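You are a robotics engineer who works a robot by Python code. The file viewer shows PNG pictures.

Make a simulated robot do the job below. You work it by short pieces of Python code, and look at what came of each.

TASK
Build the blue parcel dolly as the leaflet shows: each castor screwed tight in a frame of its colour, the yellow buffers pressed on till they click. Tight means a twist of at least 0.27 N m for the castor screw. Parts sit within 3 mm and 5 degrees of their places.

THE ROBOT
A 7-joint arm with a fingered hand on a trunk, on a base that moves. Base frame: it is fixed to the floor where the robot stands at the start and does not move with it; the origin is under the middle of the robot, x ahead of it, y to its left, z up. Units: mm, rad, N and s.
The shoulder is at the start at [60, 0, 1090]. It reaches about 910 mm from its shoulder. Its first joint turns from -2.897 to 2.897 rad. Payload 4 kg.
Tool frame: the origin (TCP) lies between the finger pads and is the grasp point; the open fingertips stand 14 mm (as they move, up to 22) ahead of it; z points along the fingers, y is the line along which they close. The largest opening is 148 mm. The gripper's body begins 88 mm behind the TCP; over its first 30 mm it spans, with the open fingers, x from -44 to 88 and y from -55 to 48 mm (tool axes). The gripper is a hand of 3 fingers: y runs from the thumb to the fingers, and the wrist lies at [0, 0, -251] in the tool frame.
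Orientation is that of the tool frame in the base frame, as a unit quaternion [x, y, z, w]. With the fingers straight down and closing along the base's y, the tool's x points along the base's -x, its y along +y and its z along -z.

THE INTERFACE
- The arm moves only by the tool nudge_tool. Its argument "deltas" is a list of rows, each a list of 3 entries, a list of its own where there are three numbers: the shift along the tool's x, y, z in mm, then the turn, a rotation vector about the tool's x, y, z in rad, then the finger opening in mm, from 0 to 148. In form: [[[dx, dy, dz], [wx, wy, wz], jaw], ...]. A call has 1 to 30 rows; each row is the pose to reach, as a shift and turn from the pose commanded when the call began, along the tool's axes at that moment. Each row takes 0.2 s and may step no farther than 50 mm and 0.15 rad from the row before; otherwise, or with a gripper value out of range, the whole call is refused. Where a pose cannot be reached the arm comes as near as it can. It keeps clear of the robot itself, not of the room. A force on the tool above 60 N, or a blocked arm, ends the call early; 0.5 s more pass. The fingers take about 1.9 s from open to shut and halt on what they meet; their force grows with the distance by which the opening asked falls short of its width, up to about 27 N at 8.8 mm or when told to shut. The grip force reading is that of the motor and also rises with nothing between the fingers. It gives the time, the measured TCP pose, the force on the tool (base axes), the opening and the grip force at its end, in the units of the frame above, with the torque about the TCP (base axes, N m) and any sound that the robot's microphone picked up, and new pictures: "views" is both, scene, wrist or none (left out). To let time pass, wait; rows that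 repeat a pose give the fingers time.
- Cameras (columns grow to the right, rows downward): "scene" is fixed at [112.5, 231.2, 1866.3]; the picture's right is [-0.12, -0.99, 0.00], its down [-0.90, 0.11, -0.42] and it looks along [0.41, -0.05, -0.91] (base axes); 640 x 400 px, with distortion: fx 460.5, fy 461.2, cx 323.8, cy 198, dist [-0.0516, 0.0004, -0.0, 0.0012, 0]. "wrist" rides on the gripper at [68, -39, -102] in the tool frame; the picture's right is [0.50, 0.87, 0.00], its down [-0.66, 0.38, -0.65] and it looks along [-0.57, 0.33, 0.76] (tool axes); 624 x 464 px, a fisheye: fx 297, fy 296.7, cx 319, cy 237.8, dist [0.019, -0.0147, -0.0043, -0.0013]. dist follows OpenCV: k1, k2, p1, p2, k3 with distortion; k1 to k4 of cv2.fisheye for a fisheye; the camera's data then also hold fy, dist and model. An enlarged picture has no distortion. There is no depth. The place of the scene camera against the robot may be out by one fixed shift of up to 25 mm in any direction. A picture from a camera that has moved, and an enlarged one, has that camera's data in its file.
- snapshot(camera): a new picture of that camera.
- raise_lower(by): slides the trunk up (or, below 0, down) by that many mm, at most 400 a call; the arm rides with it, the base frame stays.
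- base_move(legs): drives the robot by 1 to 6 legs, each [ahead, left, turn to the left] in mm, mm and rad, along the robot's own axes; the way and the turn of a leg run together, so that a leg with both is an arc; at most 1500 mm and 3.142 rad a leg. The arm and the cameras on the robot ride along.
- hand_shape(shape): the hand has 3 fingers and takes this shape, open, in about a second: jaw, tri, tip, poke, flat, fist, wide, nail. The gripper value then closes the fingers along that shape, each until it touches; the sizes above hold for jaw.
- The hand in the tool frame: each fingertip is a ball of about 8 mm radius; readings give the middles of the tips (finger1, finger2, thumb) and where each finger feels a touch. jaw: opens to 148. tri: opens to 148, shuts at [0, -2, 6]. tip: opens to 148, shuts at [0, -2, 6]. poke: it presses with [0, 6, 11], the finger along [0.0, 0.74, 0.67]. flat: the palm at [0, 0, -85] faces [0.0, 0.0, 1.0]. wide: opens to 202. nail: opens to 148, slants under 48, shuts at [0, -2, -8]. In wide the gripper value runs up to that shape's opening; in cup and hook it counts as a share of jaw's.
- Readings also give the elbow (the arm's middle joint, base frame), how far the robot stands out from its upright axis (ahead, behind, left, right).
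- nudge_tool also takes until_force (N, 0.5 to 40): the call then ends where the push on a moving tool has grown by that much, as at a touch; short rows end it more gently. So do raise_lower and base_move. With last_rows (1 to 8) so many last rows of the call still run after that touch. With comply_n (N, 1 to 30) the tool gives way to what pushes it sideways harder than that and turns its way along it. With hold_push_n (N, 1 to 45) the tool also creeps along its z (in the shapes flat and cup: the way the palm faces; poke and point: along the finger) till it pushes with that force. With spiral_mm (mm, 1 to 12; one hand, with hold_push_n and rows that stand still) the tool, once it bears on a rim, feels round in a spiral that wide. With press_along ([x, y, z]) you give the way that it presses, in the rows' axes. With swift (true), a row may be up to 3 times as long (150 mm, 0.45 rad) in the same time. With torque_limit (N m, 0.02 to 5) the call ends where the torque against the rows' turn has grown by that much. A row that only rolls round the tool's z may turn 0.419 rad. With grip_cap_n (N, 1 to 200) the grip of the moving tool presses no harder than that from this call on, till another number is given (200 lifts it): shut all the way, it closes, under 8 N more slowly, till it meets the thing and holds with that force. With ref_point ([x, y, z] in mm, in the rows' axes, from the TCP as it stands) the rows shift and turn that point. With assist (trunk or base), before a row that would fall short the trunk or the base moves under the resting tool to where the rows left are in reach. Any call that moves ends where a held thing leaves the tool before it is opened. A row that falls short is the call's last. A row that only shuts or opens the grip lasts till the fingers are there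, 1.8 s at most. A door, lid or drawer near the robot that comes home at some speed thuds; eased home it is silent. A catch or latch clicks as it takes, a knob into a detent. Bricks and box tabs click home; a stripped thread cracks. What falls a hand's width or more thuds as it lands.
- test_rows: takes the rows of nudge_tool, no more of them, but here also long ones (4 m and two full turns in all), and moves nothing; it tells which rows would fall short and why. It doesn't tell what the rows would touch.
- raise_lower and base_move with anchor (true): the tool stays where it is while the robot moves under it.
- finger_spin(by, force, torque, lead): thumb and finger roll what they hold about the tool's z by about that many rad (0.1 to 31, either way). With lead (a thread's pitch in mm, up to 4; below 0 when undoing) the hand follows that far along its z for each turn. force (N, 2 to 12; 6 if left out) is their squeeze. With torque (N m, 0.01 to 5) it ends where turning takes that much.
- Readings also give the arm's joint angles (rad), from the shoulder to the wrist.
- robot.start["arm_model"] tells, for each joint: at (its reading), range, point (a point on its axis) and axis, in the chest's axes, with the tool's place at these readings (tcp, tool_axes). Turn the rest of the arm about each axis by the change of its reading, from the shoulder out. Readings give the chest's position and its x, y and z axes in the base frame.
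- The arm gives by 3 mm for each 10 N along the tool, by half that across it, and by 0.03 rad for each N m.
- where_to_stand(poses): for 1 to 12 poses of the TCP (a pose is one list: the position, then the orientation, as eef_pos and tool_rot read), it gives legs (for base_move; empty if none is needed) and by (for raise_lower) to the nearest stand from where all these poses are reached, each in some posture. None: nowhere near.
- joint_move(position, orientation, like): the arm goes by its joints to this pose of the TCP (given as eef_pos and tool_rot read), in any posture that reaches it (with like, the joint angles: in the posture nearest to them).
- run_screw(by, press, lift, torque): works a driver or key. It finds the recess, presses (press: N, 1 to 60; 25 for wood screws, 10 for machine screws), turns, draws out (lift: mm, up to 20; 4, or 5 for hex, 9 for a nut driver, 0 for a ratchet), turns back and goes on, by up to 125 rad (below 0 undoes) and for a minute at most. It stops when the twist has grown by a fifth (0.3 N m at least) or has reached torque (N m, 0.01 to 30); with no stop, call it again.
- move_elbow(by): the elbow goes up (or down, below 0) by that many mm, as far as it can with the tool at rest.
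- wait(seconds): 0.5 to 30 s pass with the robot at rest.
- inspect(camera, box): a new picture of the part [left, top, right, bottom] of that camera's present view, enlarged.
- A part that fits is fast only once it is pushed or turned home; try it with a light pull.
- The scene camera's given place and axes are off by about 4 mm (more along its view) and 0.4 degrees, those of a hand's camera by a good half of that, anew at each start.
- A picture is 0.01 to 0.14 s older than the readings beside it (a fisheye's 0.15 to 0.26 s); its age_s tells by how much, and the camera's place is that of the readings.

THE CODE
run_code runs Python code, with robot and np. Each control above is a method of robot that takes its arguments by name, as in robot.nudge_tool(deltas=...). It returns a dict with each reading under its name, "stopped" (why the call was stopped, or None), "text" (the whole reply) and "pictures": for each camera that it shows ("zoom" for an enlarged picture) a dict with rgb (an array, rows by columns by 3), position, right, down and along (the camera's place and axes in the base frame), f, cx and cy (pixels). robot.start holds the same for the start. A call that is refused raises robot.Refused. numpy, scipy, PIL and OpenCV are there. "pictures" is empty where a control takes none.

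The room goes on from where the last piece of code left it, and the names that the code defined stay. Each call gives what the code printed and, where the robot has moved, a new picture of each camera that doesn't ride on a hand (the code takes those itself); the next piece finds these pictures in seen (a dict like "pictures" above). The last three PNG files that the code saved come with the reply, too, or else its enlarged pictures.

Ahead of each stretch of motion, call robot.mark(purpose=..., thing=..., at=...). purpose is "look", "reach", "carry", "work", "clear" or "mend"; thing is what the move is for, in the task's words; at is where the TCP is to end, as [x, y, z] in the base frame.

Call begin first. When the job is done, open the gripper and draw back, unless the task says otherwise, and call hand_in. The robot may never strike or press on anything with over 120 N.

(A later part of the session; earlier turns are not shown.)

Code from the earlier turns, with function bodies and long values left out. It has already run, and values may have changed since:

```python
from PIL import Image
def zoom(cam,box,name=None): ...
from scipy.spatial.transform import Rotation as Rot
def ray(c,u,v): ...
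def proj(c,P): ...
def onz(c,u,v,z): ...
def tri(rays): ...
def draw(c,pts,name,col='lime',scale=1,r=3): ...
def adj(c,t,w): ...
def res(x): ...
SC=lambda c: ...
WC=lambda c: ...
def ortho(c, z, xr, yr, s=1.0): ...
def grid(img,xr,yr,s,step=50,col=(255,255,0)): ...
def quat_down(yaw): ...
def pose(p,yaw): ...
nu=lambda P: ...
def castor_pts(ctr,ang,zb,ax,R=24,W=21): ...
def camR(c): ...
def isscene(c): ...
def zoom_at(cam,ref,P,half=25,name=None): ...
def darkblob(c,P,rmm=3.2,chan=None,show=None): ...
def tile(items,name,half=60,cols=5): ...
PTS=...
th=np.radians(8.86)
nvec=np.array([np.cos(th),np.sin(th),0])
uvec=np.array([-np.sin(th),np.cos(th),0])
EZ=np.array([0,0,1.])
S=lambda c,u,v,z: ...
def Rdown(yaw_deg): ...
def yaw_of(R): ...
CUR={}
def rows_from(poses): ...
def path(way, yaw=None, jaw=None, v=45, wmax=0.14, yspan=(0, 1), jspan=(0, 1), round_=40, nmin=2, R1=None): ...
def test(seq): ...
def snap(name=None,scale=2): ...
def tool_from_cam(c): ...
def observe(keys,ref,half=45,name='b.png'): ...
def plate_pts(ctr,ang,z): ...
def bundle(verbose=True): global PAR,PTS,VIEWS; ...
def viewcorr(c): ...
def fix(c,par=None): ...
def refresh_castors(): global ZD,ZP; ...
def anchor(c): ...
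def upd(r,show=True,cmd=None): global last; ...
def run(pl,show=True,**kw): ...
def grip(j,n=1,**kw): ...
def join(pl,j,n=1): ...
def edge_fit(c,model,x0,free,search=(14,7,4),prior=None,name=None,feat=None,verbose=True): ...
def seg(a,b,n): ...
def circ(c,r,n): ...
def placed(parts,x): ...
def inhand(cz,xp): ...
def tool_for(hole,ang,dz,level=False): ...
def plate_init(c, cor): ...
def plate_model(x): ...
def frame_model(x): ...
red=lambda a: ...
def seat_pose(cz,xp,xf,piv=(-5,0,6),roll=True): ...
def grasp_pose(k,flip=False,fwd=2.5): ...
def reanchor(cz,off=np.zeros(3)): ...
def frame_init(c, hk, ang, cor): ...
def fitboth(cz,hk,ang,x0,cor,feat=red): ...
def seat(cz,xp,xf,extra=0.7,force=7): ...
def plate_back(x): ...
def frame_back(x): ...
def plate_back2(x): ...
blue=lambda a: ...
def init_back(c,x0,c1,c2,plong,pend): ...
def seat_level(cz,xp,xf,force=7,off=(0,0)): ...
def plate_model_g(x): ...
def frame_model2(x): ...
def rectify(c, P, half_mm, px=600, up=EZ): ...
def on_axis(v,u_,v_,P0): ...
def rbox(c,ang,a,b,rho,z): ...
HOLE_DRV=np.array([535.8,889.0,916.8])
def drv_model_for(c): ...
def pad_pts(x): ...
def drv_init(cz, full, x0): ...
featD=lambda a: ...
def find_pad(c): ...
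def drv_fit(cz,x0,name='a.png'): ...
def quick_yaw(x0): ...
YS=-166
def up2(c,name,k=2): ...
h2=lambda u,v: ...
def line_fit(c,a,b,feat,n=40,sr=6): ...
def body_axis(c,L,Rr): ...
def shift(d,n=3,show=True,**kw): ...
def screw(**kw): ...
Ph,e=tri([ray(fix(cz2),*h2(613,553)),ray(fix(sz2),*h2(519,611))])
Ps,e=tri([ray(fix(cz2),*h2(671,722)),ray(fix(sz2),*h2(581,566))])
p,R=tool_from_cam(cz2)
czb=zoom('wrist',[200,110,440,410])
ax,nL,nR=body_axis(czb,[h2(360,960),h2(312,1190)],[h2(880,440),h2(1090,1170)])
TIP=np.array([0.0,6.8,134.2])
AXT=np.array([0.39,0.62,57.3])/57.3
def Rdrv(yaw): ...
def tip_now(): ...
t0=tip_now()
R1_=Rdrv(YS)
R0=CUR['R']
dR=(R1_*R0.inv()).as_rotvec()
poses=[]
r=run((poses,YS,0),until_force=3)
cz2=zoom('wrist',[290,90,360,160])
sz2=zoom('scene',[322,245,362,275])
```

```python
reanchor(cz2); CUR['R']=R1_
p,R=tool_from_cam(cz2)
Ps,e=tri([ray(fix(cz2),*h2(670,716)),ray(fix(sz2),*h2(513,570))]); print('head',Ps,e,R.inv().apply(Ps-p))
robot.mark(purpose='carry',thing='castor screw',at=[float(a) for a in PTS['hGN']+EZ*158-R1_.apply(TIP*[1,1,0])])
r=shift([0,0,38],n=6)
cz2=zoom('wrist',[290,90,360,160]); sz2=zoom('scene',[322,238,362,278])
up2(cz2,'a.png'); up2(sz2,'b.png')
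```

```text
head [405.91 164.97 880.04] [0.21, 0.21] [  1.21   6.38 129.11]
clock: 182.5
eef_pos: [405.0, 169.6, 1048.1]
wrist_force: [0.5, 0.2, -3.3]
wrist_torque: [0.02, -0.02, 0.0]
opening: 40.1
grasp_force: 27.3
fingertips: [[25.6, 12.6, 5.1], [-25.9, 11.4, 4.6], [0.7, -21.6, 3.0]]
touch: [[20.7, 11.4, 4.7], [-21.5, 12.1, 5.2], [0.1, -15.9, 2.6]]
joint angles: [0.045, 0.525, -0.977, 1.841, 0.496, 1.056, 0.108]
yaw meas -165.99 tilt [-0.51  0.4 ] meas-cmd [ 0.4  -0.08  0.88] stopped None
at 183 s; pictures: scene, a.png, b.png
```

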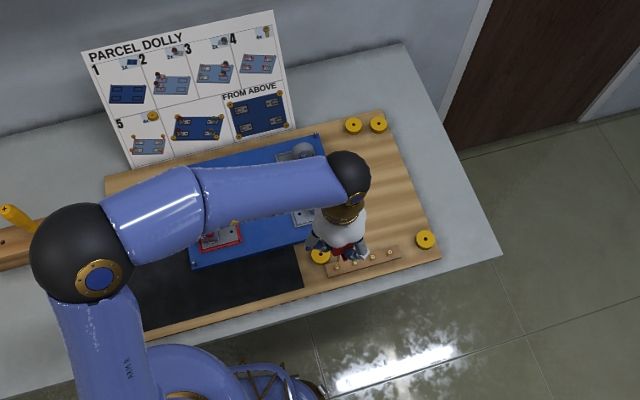

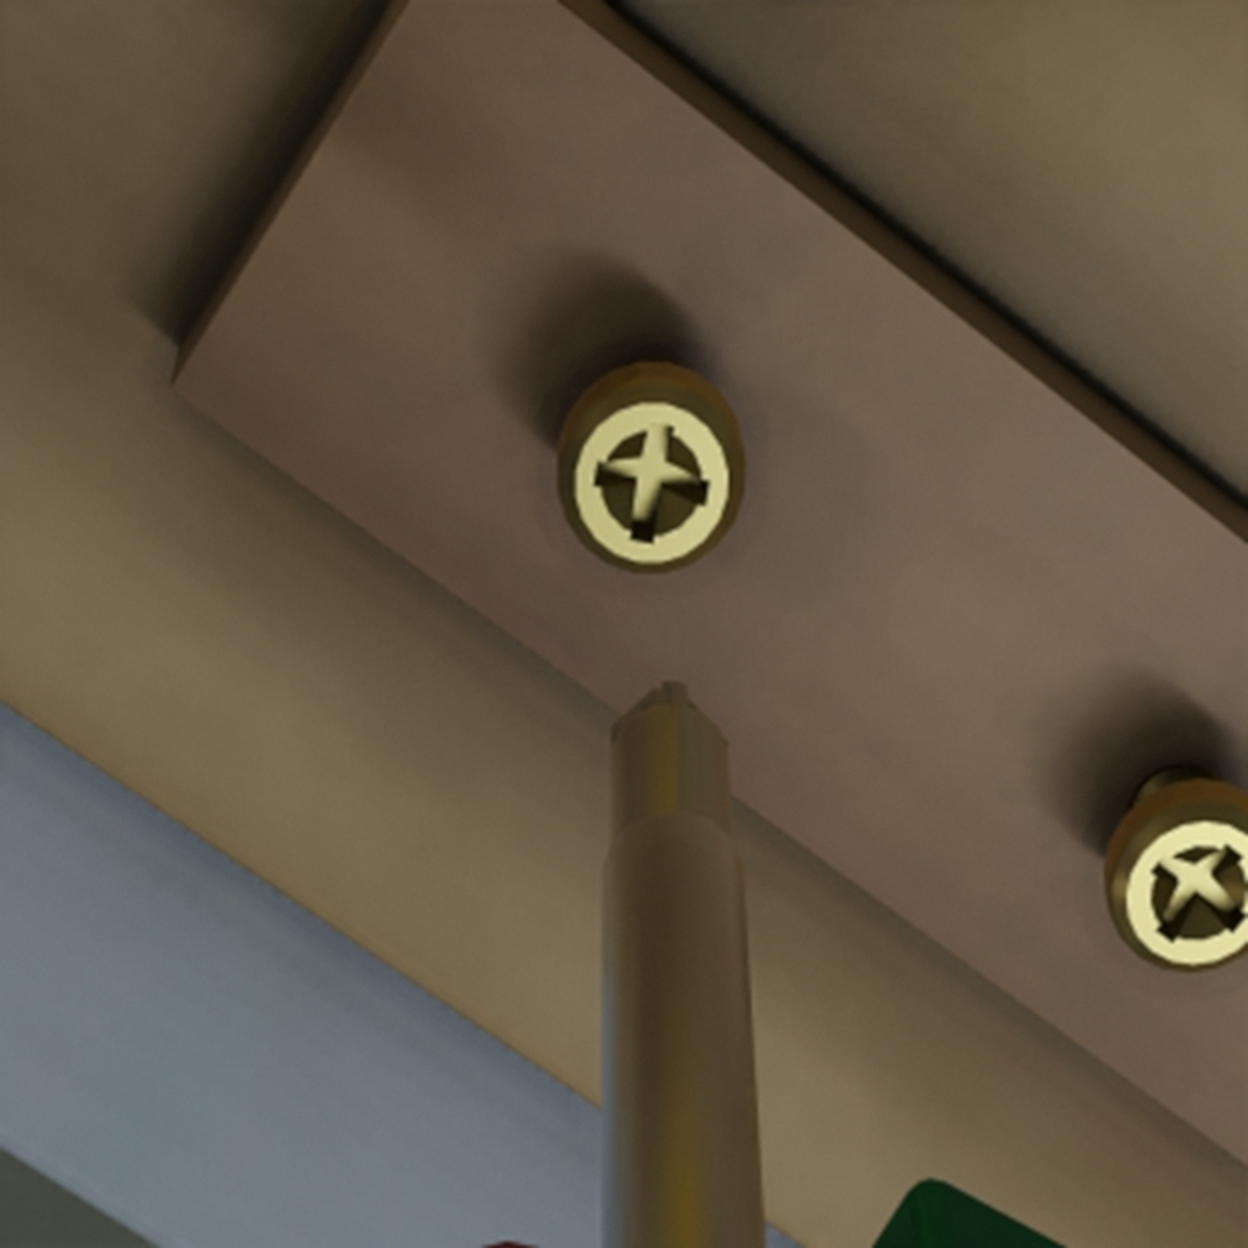

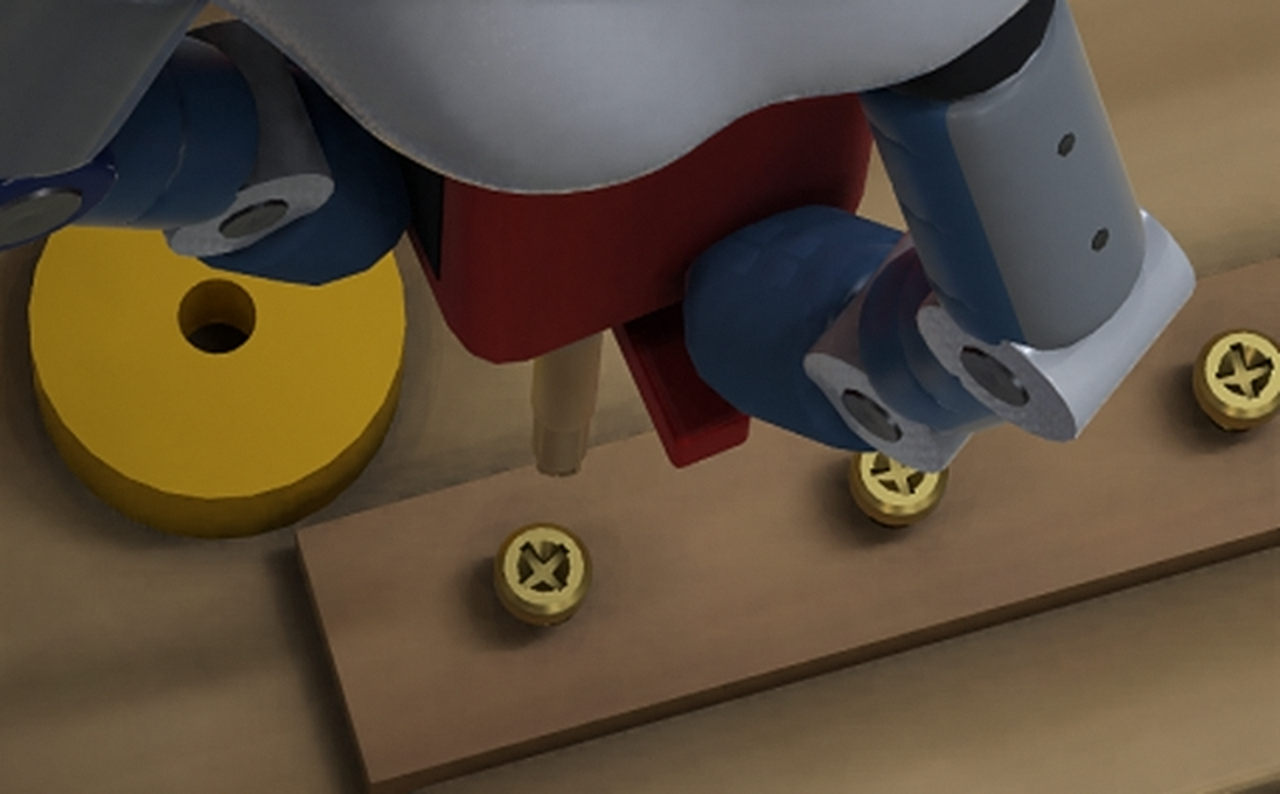

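```python
Ps,e=tri([ray(fix(cz2),*h2(652,483)),ray(fix(sz2),*h2(544,566))]); print('screw',Ps,e)
Pt,e=tri([ray(fix(cz2),*h2(671,700)),ray(fix(sz2),*h2(559,461))]); print('tip',Pt,e)
p,R=tool_from_cam(cz2); d=Ps-Pt; print('screw-tip',d,'tip in tool',R.inv().apply(Pt-p))
robot.mark(purpose='mend',thing='castor screw',at=[float(a) for a in CUR['p']+d-EZ*3])
r=shift(d+EZ*2.5,n=5,show=False); print(r['eef_pos'])
cz2=zoom('wrist',[290,90,360,160]); sz2=zoom('scene',[322,245,362,275])
up2(cz2,'a.png'); up2(sz2,'b.png')
```

```text
screw [406.78 164.91 876.91] [0.24, 0.24]
tip [407.53 164.39 912.74] [0.51, 0.51]
screw-tip [ -0.75   0.52 -35.84] tip in tool [  0.62   7.23 133.63]
[404.2, 170.9, 1014.3]
at 184 s; pictures: scene, a.png, b.png
```

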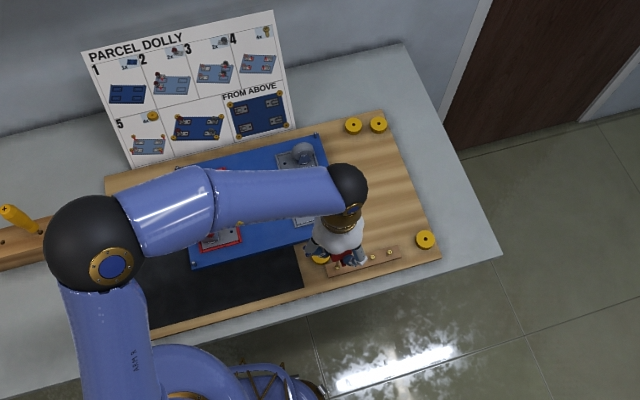

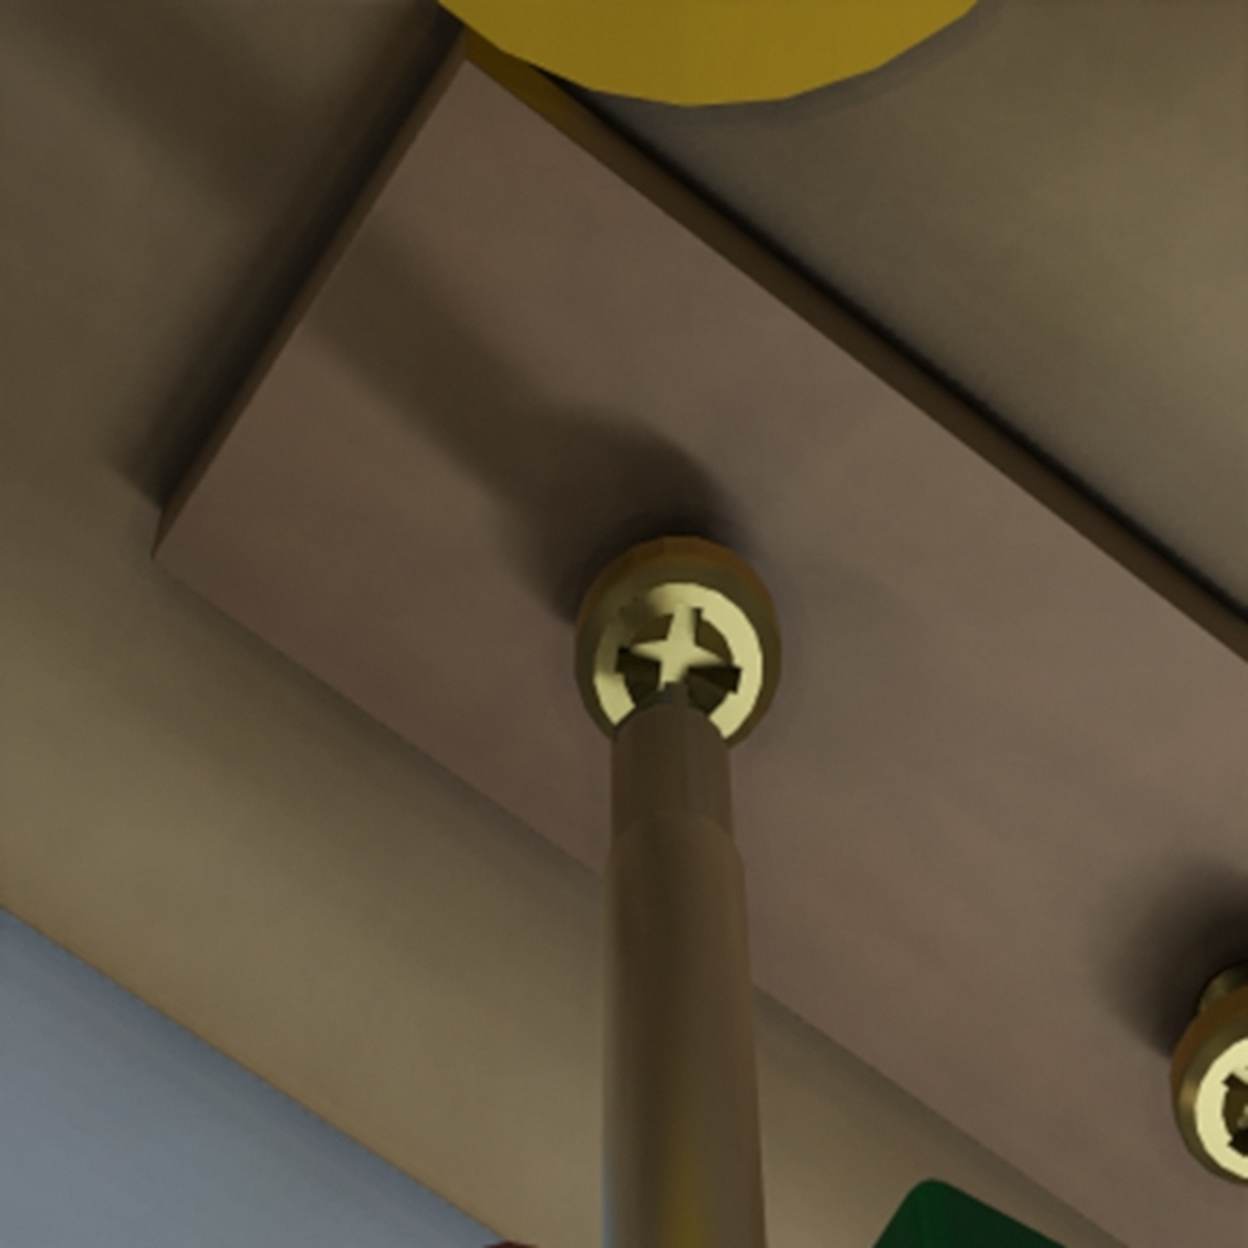

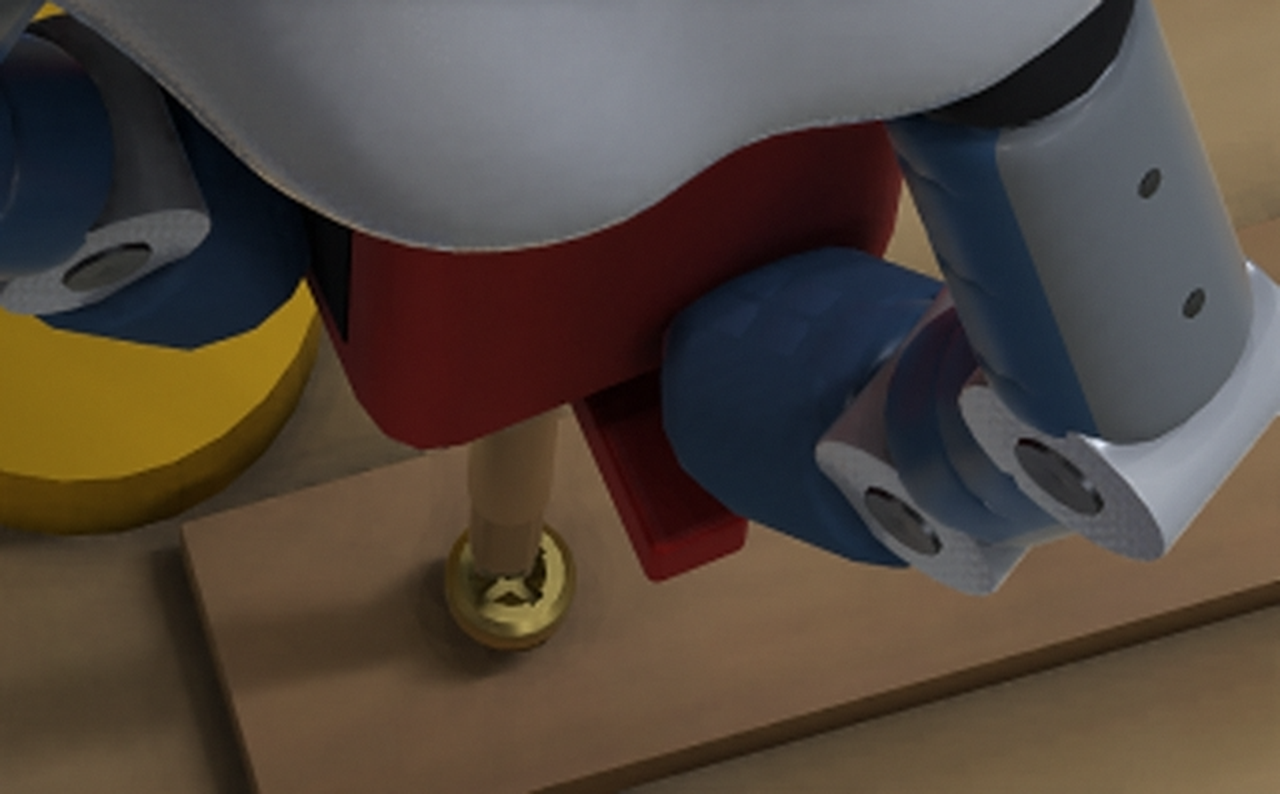

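```python
Ps,e=tri([ray(fix(cz2),*h2(678,670)),ray(fix(sz2),*h2(511,571))]); Pt,e=tri([ray(fix(cz2),*h2(671,700)),ray(fix(sz2),*h2(501,567))]); d=Ps-Pt; print(d)
p0=CUR['p'].copy(); R0=CUR['R']
poses=[(p0+np.r_[d[:2]*0.8,-2],R0,0),(p0+np.r_[d[:2]*0.8,-4],R0,0)]+[(p0+np.r_[d[:2]*0.8,-4],R0,0)]*6
r=run((poses,YS,0),hold_push_n=7); CUR['R']=R0
cA=zoom('wrist',[290,90,360,160]); sA=zoom('scene',[322,245,362,275])
p0=CUR['p'].copy()
r=run(([(p0+EZ*q,R0,0) for q in (1,2,3,4,5,6,7)],YS,0))
cz2=zoom('wrist',[290,90,360,160]); sz2=zoom('scene',[322,245,362,275])
Image.fromarray(np.hstack([cA['rgb'],cz2['rgb']])).save('a.png'); Image.fromarray(np.hstack([sA['rgb'],sz2['rgb']])).save('b.png')
```

```text
[ 0.52 -0.61 -3.9 ]
clock: 185.6
eef_pos: [404.2, 168.9, 1009.2]
wrist_force: [0.3, -0.6, 1.7]
mean force: [0.04, 0.09, 4.97]
wrist_torque: [-0.02, -0.02, 0.04]
opening: 40.5
grasp_force: 27.4
fingertips: [[26.4, 10.4, 4.7], [-25.1, 11.5, 5.4], [0.7, -21.6, 3.0]]
touch: [[20.7, 12.5, 5.5], [-20.9, 12.0, 5.1], [-0.3, -15.5, 3.1]]
joint angles: [0.091, 0.581, -0.916, 1.887, 0.557, 0.965, 0.063]
yaw meas -165.98 tilt [-0.51  0.4 ] meas-cmd None stopped None
clock: 188.3
eef_pos: [405.0, 169.6, 1013.7]
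wrist_force: [0.5, 0.4, -3.4]
wrist_torque: [0.03, 0.0, 0.0]
opening: 40.1
grasp_force: 26.8
fingertips: [[26.4, 10.4, 4.7], [-25.1, 11.5, 5.4], [0.7, -21.6, 3.0]]
touch: [[20.6, 12.0, 5.0], [-21.6, 11.8, 4.8], [-0.2, -16.3, 3.6]]
joint angles: [0.086, 0.572, -0.923, 1.88, 0.546, 0.979, 0.07]
yaw meas -165.99 tilt [-0.52  0.51] meas-cmd [ 0.8  0.7 -2.5] stopped None
at 188 s; pictures: scene, a.png, b.png
```

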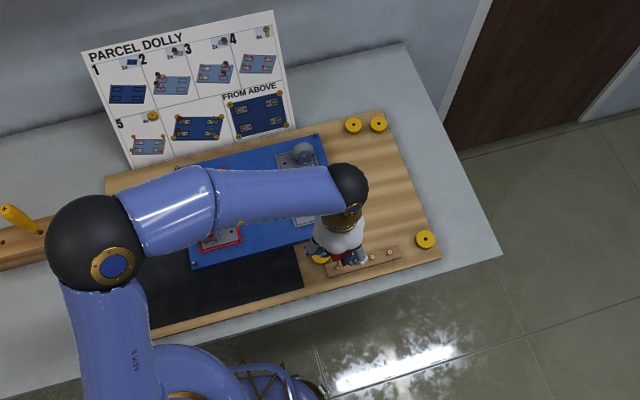

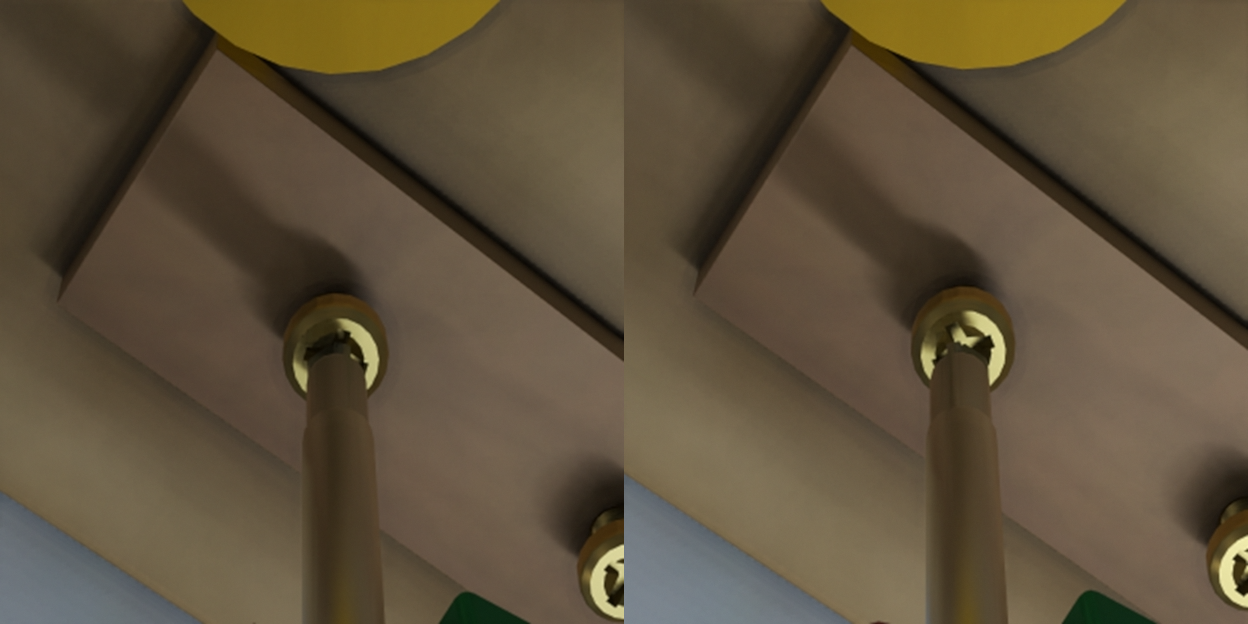

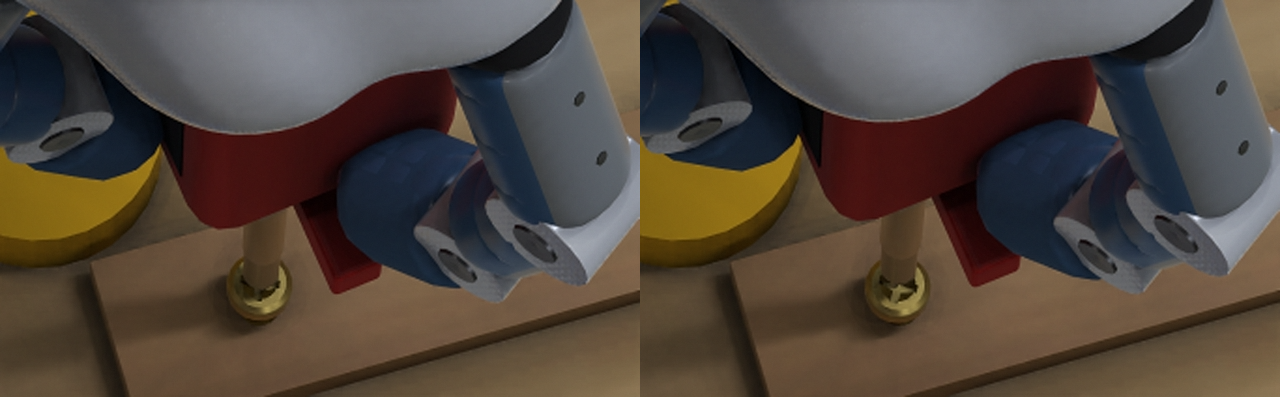

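```python
reanchor(cz2); CUR['R']=R0
TIP=np.array([0.6,6.9,133.3])
YB=np.degrees(th)-180; RB=Rdrv(YB)
hv=HOLE_DRV+EZ*10-RB.apply(TIP)
robot.mark(purpose='mend',thing='power driver',at=[float(a) for a in hv-EZ*73])
way=[np.r_[CUR['p'][:2],1085],nvec*540+uvec*775+EZ*1085,np.r_[hv[:2],1082],hv]
pl=path(way,yaw=YB,R1=RB,round_=70,v=48)
t=robot.test_rows(deltas=rows_from(pl[0][:30]))['text']; print(len(pl[0]),t)
if t.startswith('every') and len(pl[0])<=30:
    r=run(pl)
    cz2=zoom('wrist',[290,90,360,160]); up2(cz2,'a.png')
    w14=snap('b.png')
```

```text
23 every row is in reach
fingertips at the last pose, as now bent (base frame): [[562.0, 887.0, 1054.0], [512.0, 879.0, 1055.0], [532.0, 915.0, 1057.0]]
clock: 193.4
eef_pos: [534.3, 895.2, 1061.3]
wrist_force: [-0.2, -0.4, -3.1]
wrist_torque: [0.04, 0.03, -0.02]
opening: 40.0
grasp_force: 27.2
fingertips: [[24.8, 12.0, 4.9], [-25.1, 11.5, 5.4], [-0.5, -20.2, 3.4]]
touch: [[21.0, 11.6, 5.0], [-21.2, 11.9, 4.8], [0.8, -14.3, 2.9]]
joint angles: [-0.977, 0.885, -0.475, 0.949, 0.38, 1.382, 1.998]
yaw meas -171.06 tilt [-0.61  0.41] meas-cmd [-0.96  0.76  1.13] stopped None
at 193 s; pictures: scene, a.png, b.png
```

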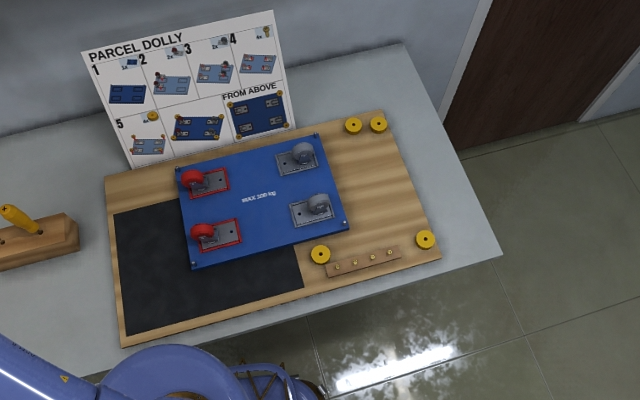

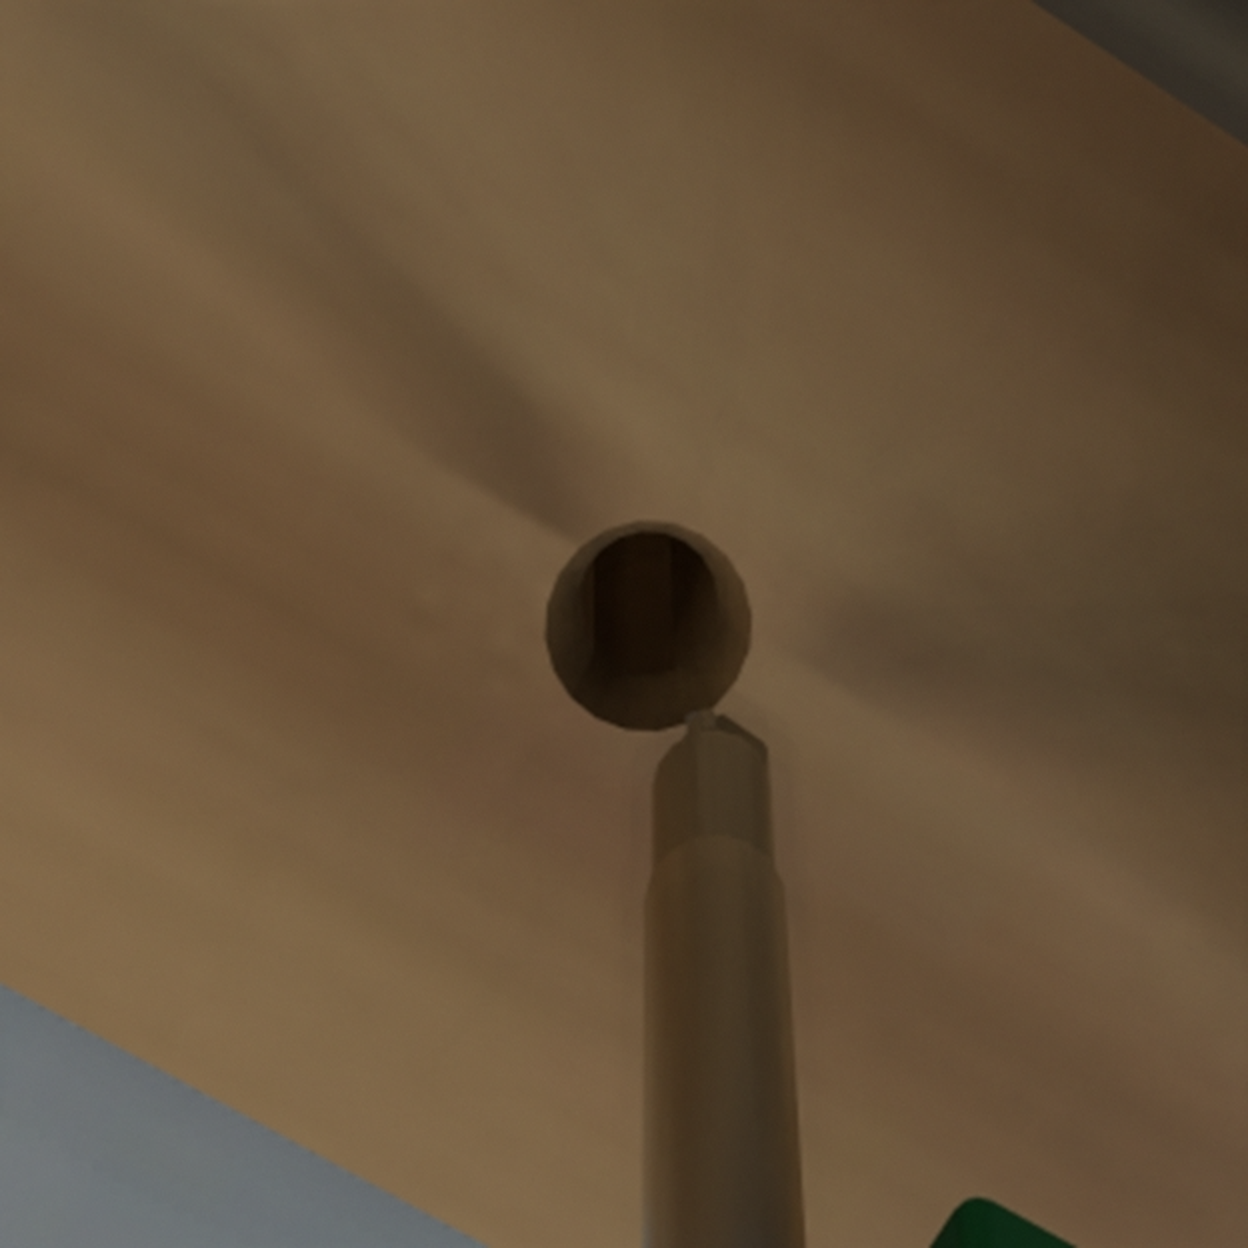

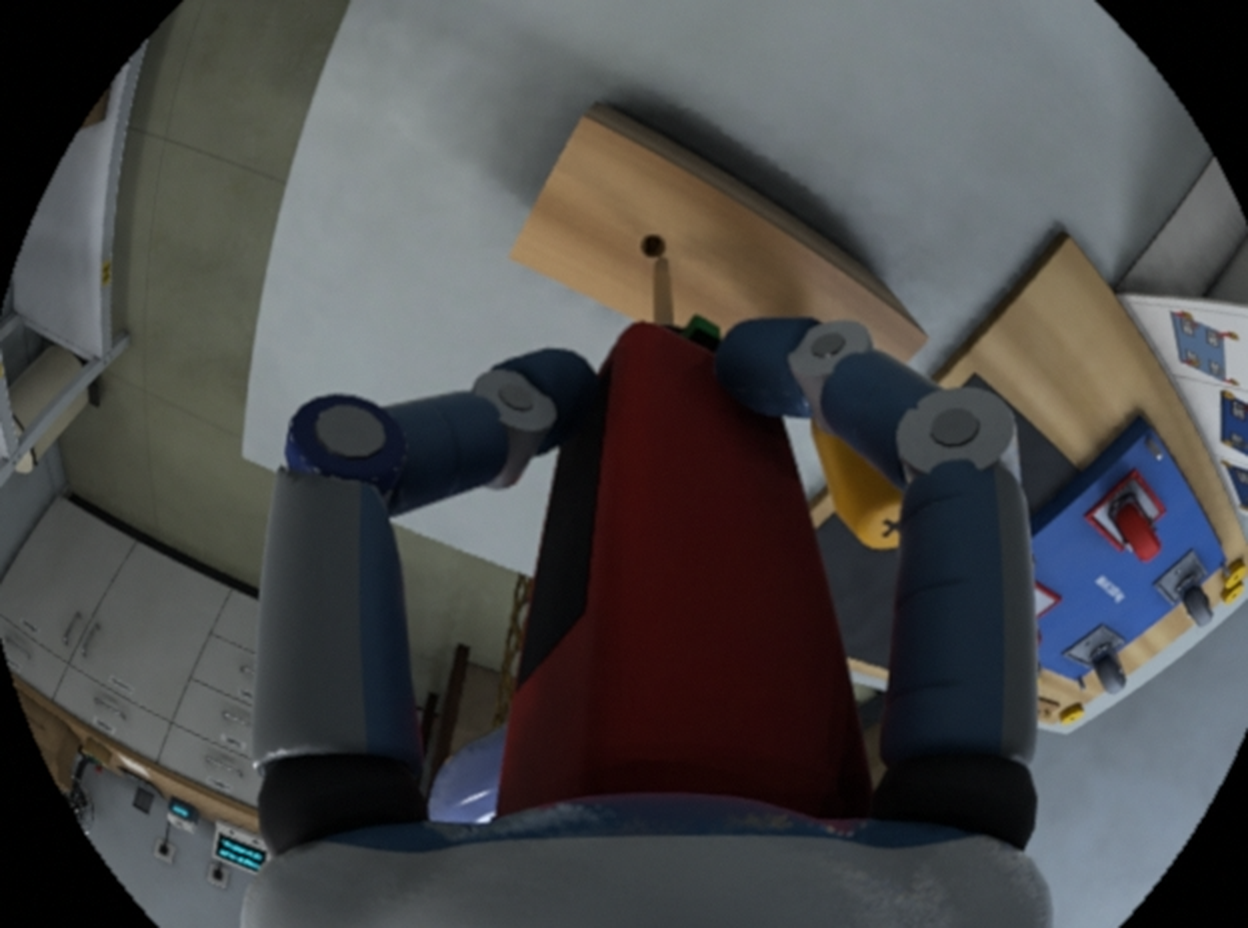

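```python
def tip_from(c,uv,zt=133.3):
    p,R=tool_from_cam(c); o,d=ray(fix(c),*uv); ol=R.inv().apply(o-p); dl=R.inv().apply(d); t=ol+dl*(zt-ol[2])/dl[2]; return t,p+R.apply(t)
TIP,Pt=tip_from(cz2,h2(709,727)); Ph=S(cz2,*h2(648,626),916.8); d=Ph-Pt; print(TIP,Ph,d)
czb=zoom('wrist',[200,110,440,410])
p,R=tool_from_cam(czb)
ax,nL,nR=body_axis(czb,[h2(372,960),h2(332,1190)],[h2(890,440),h2(1105,1170)]); print('axis',ax*57.3,R.inv().apply(ax)*57.3); up2(czb,'a.png')
```

```text
[  0.49   9.08 133.3 ] [535.45 889.91 916.8 ] [ -0.84   3.3  -10.69]
axis [  1.04   0.93 -57.28] [ 1.76 -0.37 57.27]
at 193 s; pictures: a.png
```

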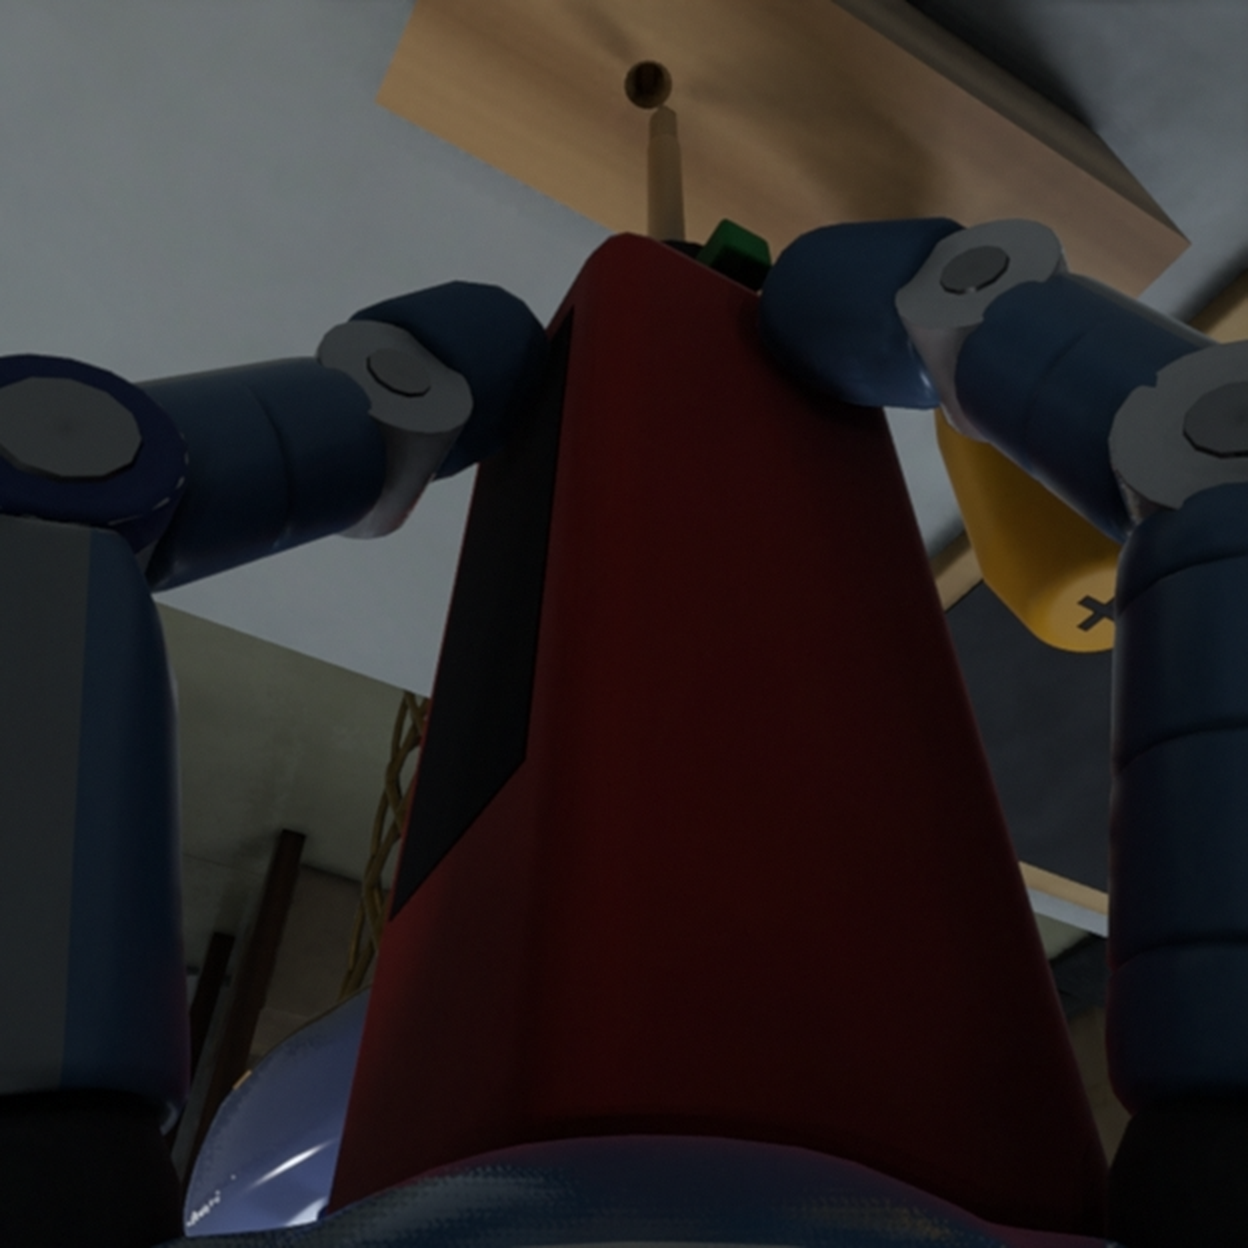

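```python
p0=CUR['p'].copy(); R0=CUR['R']
poses=[(p0+np.r_[d[:2]*s,-q],R0,0) for s,q in [(0.6,2),(1,5),(1,9),(1,14),(1,25),(1,40),(1,55),(1,66),(1,71),(1,74),(1,76),(1,78)]]
r=run((poses,CUR['yaw'],0),until_force=4); CUR['R']=R0
w15=snap('a.png')
```

```text
clock: 195.2
eef_pos: [533.3, 898.1, 1041.3]
wrist_force: [0.0, 0.1, -3.4]
wrist_torque: [0.01, -0.04, 0.02]
opening: 39.9
grasp_force: 27.2
fingertips: [[25.4, 10.8, 4.7], [-24.9, 12.7, 4.9], [0.3, -18.5, 2.8]]
touch: [[21.3, 12.3, 5.1], [-20.6, 11.4, 4.7], [0.0, -15.0, 2.8]]
joint angles: [-0.984, 0.904, -0.468, 0.979, 0.384, 1.335, 1.998]
stopped in row 6: the force on the tool changed by as much as was asked; the commanded pose now lies on the row's line, as far along as the tool got
yaw meas -171.06 tilt [-0.61  0.41] meas-cmd [-1.13  0.36 59.13] stopped stopped in row 6: the force on the tool changed by as much as was asked; the commanded pose now lies on the row's line, as far along as the tool got
at 195 s; pictures: scene, a.png
```

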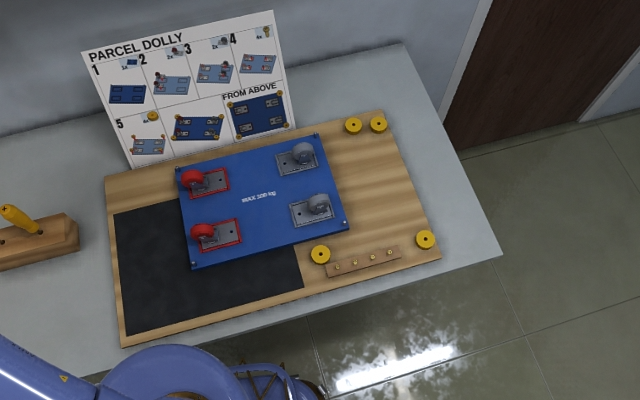

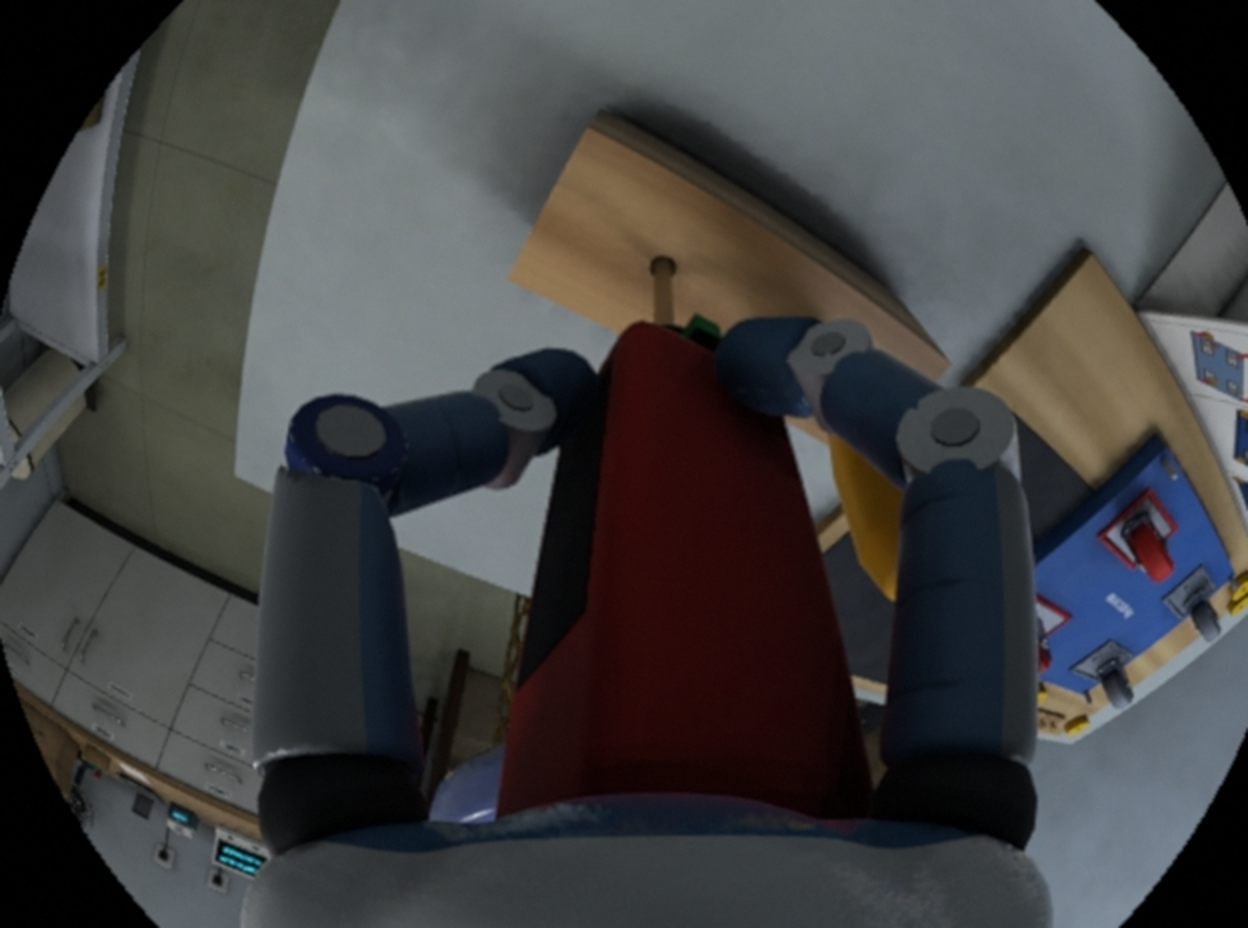

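```python
cz2=zoom('wrist',[300,100,364,164]); up2(cz2,'a.png')
sz2=zoom('scene',[0,225,40,255]); up2(sz2,'b.png')
```

```text
at 195 s; pictures: a.png, b.png
```

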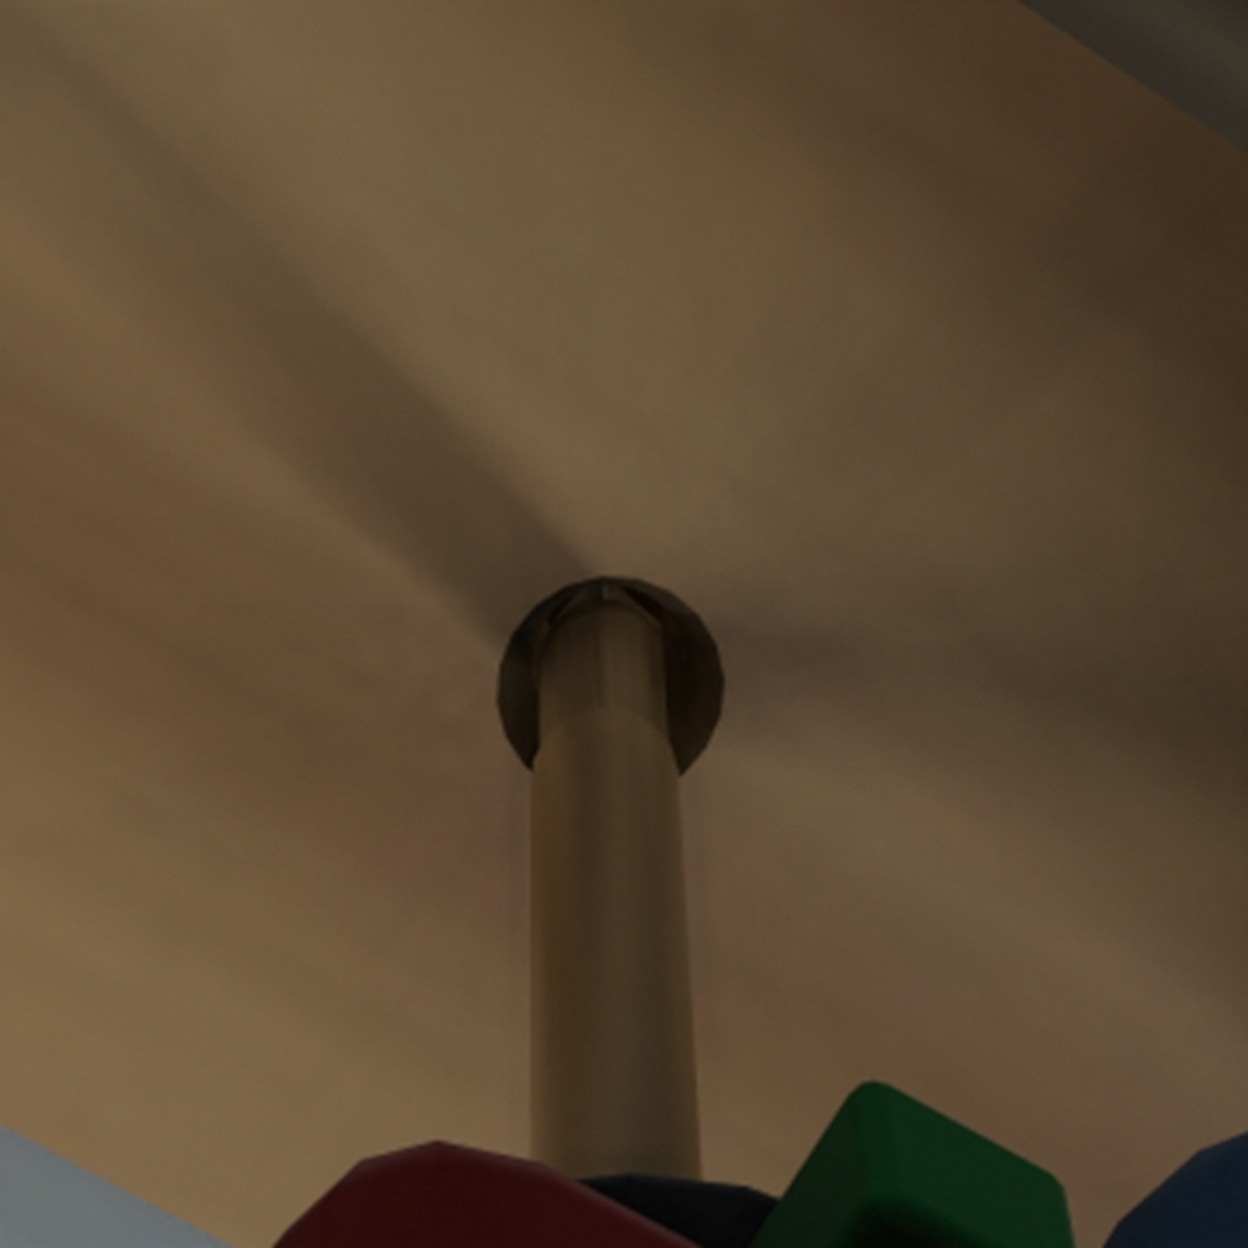

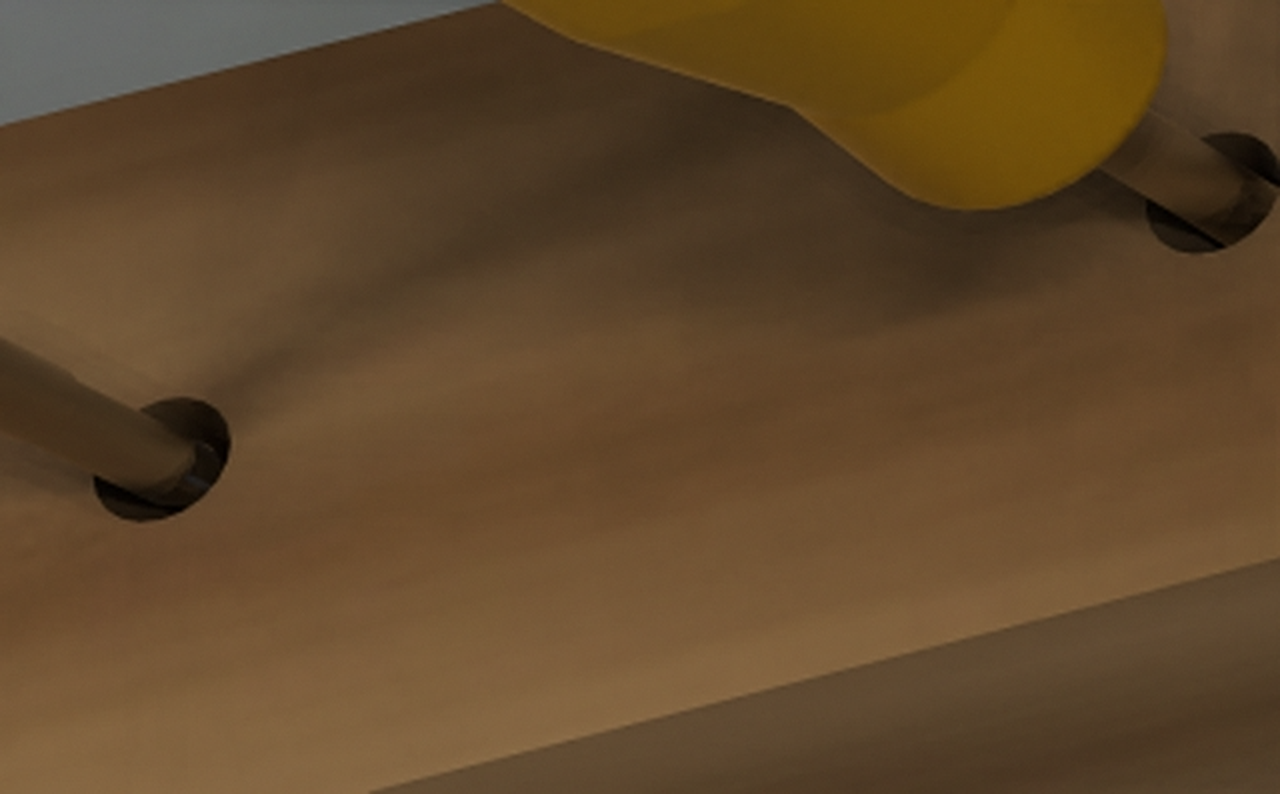

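```python
p0=CUR['p'].copy(); R0=CUR['R']; rt=np.array(cz2['right'])*0.3
poses=[(p0+rt-EZ*q,R0,0) for q in [2,4,7,11,20,32,44,50,53,55,57]]
r=run((poses,CUR['yaw'],0),until_force=7); CUR['R']=R0
cz2=zoom('wrist',[300,110,364,174]); up2(cz2,'a.png')
```

```text
clock: 196.4
eef_pos: [534.8, 898.5, 1038.9]
wrist_force: [-0.2, -1.1, -3.9]
wrist_torque: [-0.05, 0.01, 0.0]
opening: 39.9
grasp_force: 26.9
fingertips: [[25.5, 12.0, 4.7], [-24.9, 12.7, 4.9], [0.3, -18.5, 2.8]]
touch: [[21.0, 12.1, 5.1], [-20.7, 11.9, 5.3], [0.0, -14.6, 3.0]]
joint angles: [-0.983, 0.906, -0.466, 0.977, 0.384, 1.335, 2.0]
stopped in row 3: the force on the tool changed by as much as was asked; the commanded pose now lies on the row's line, as far along as the tool got
yaw meas -171.06 tilt [-0.61  0.41] meas-cmd [ 1.31  0.63 54.6 ] stopped stopped in row 3: the force on the tool changed by as much as was asked; the commanded pose now lies on the row's line, as far along as the tool got
at 196 s; pictures: scene, a.png
```

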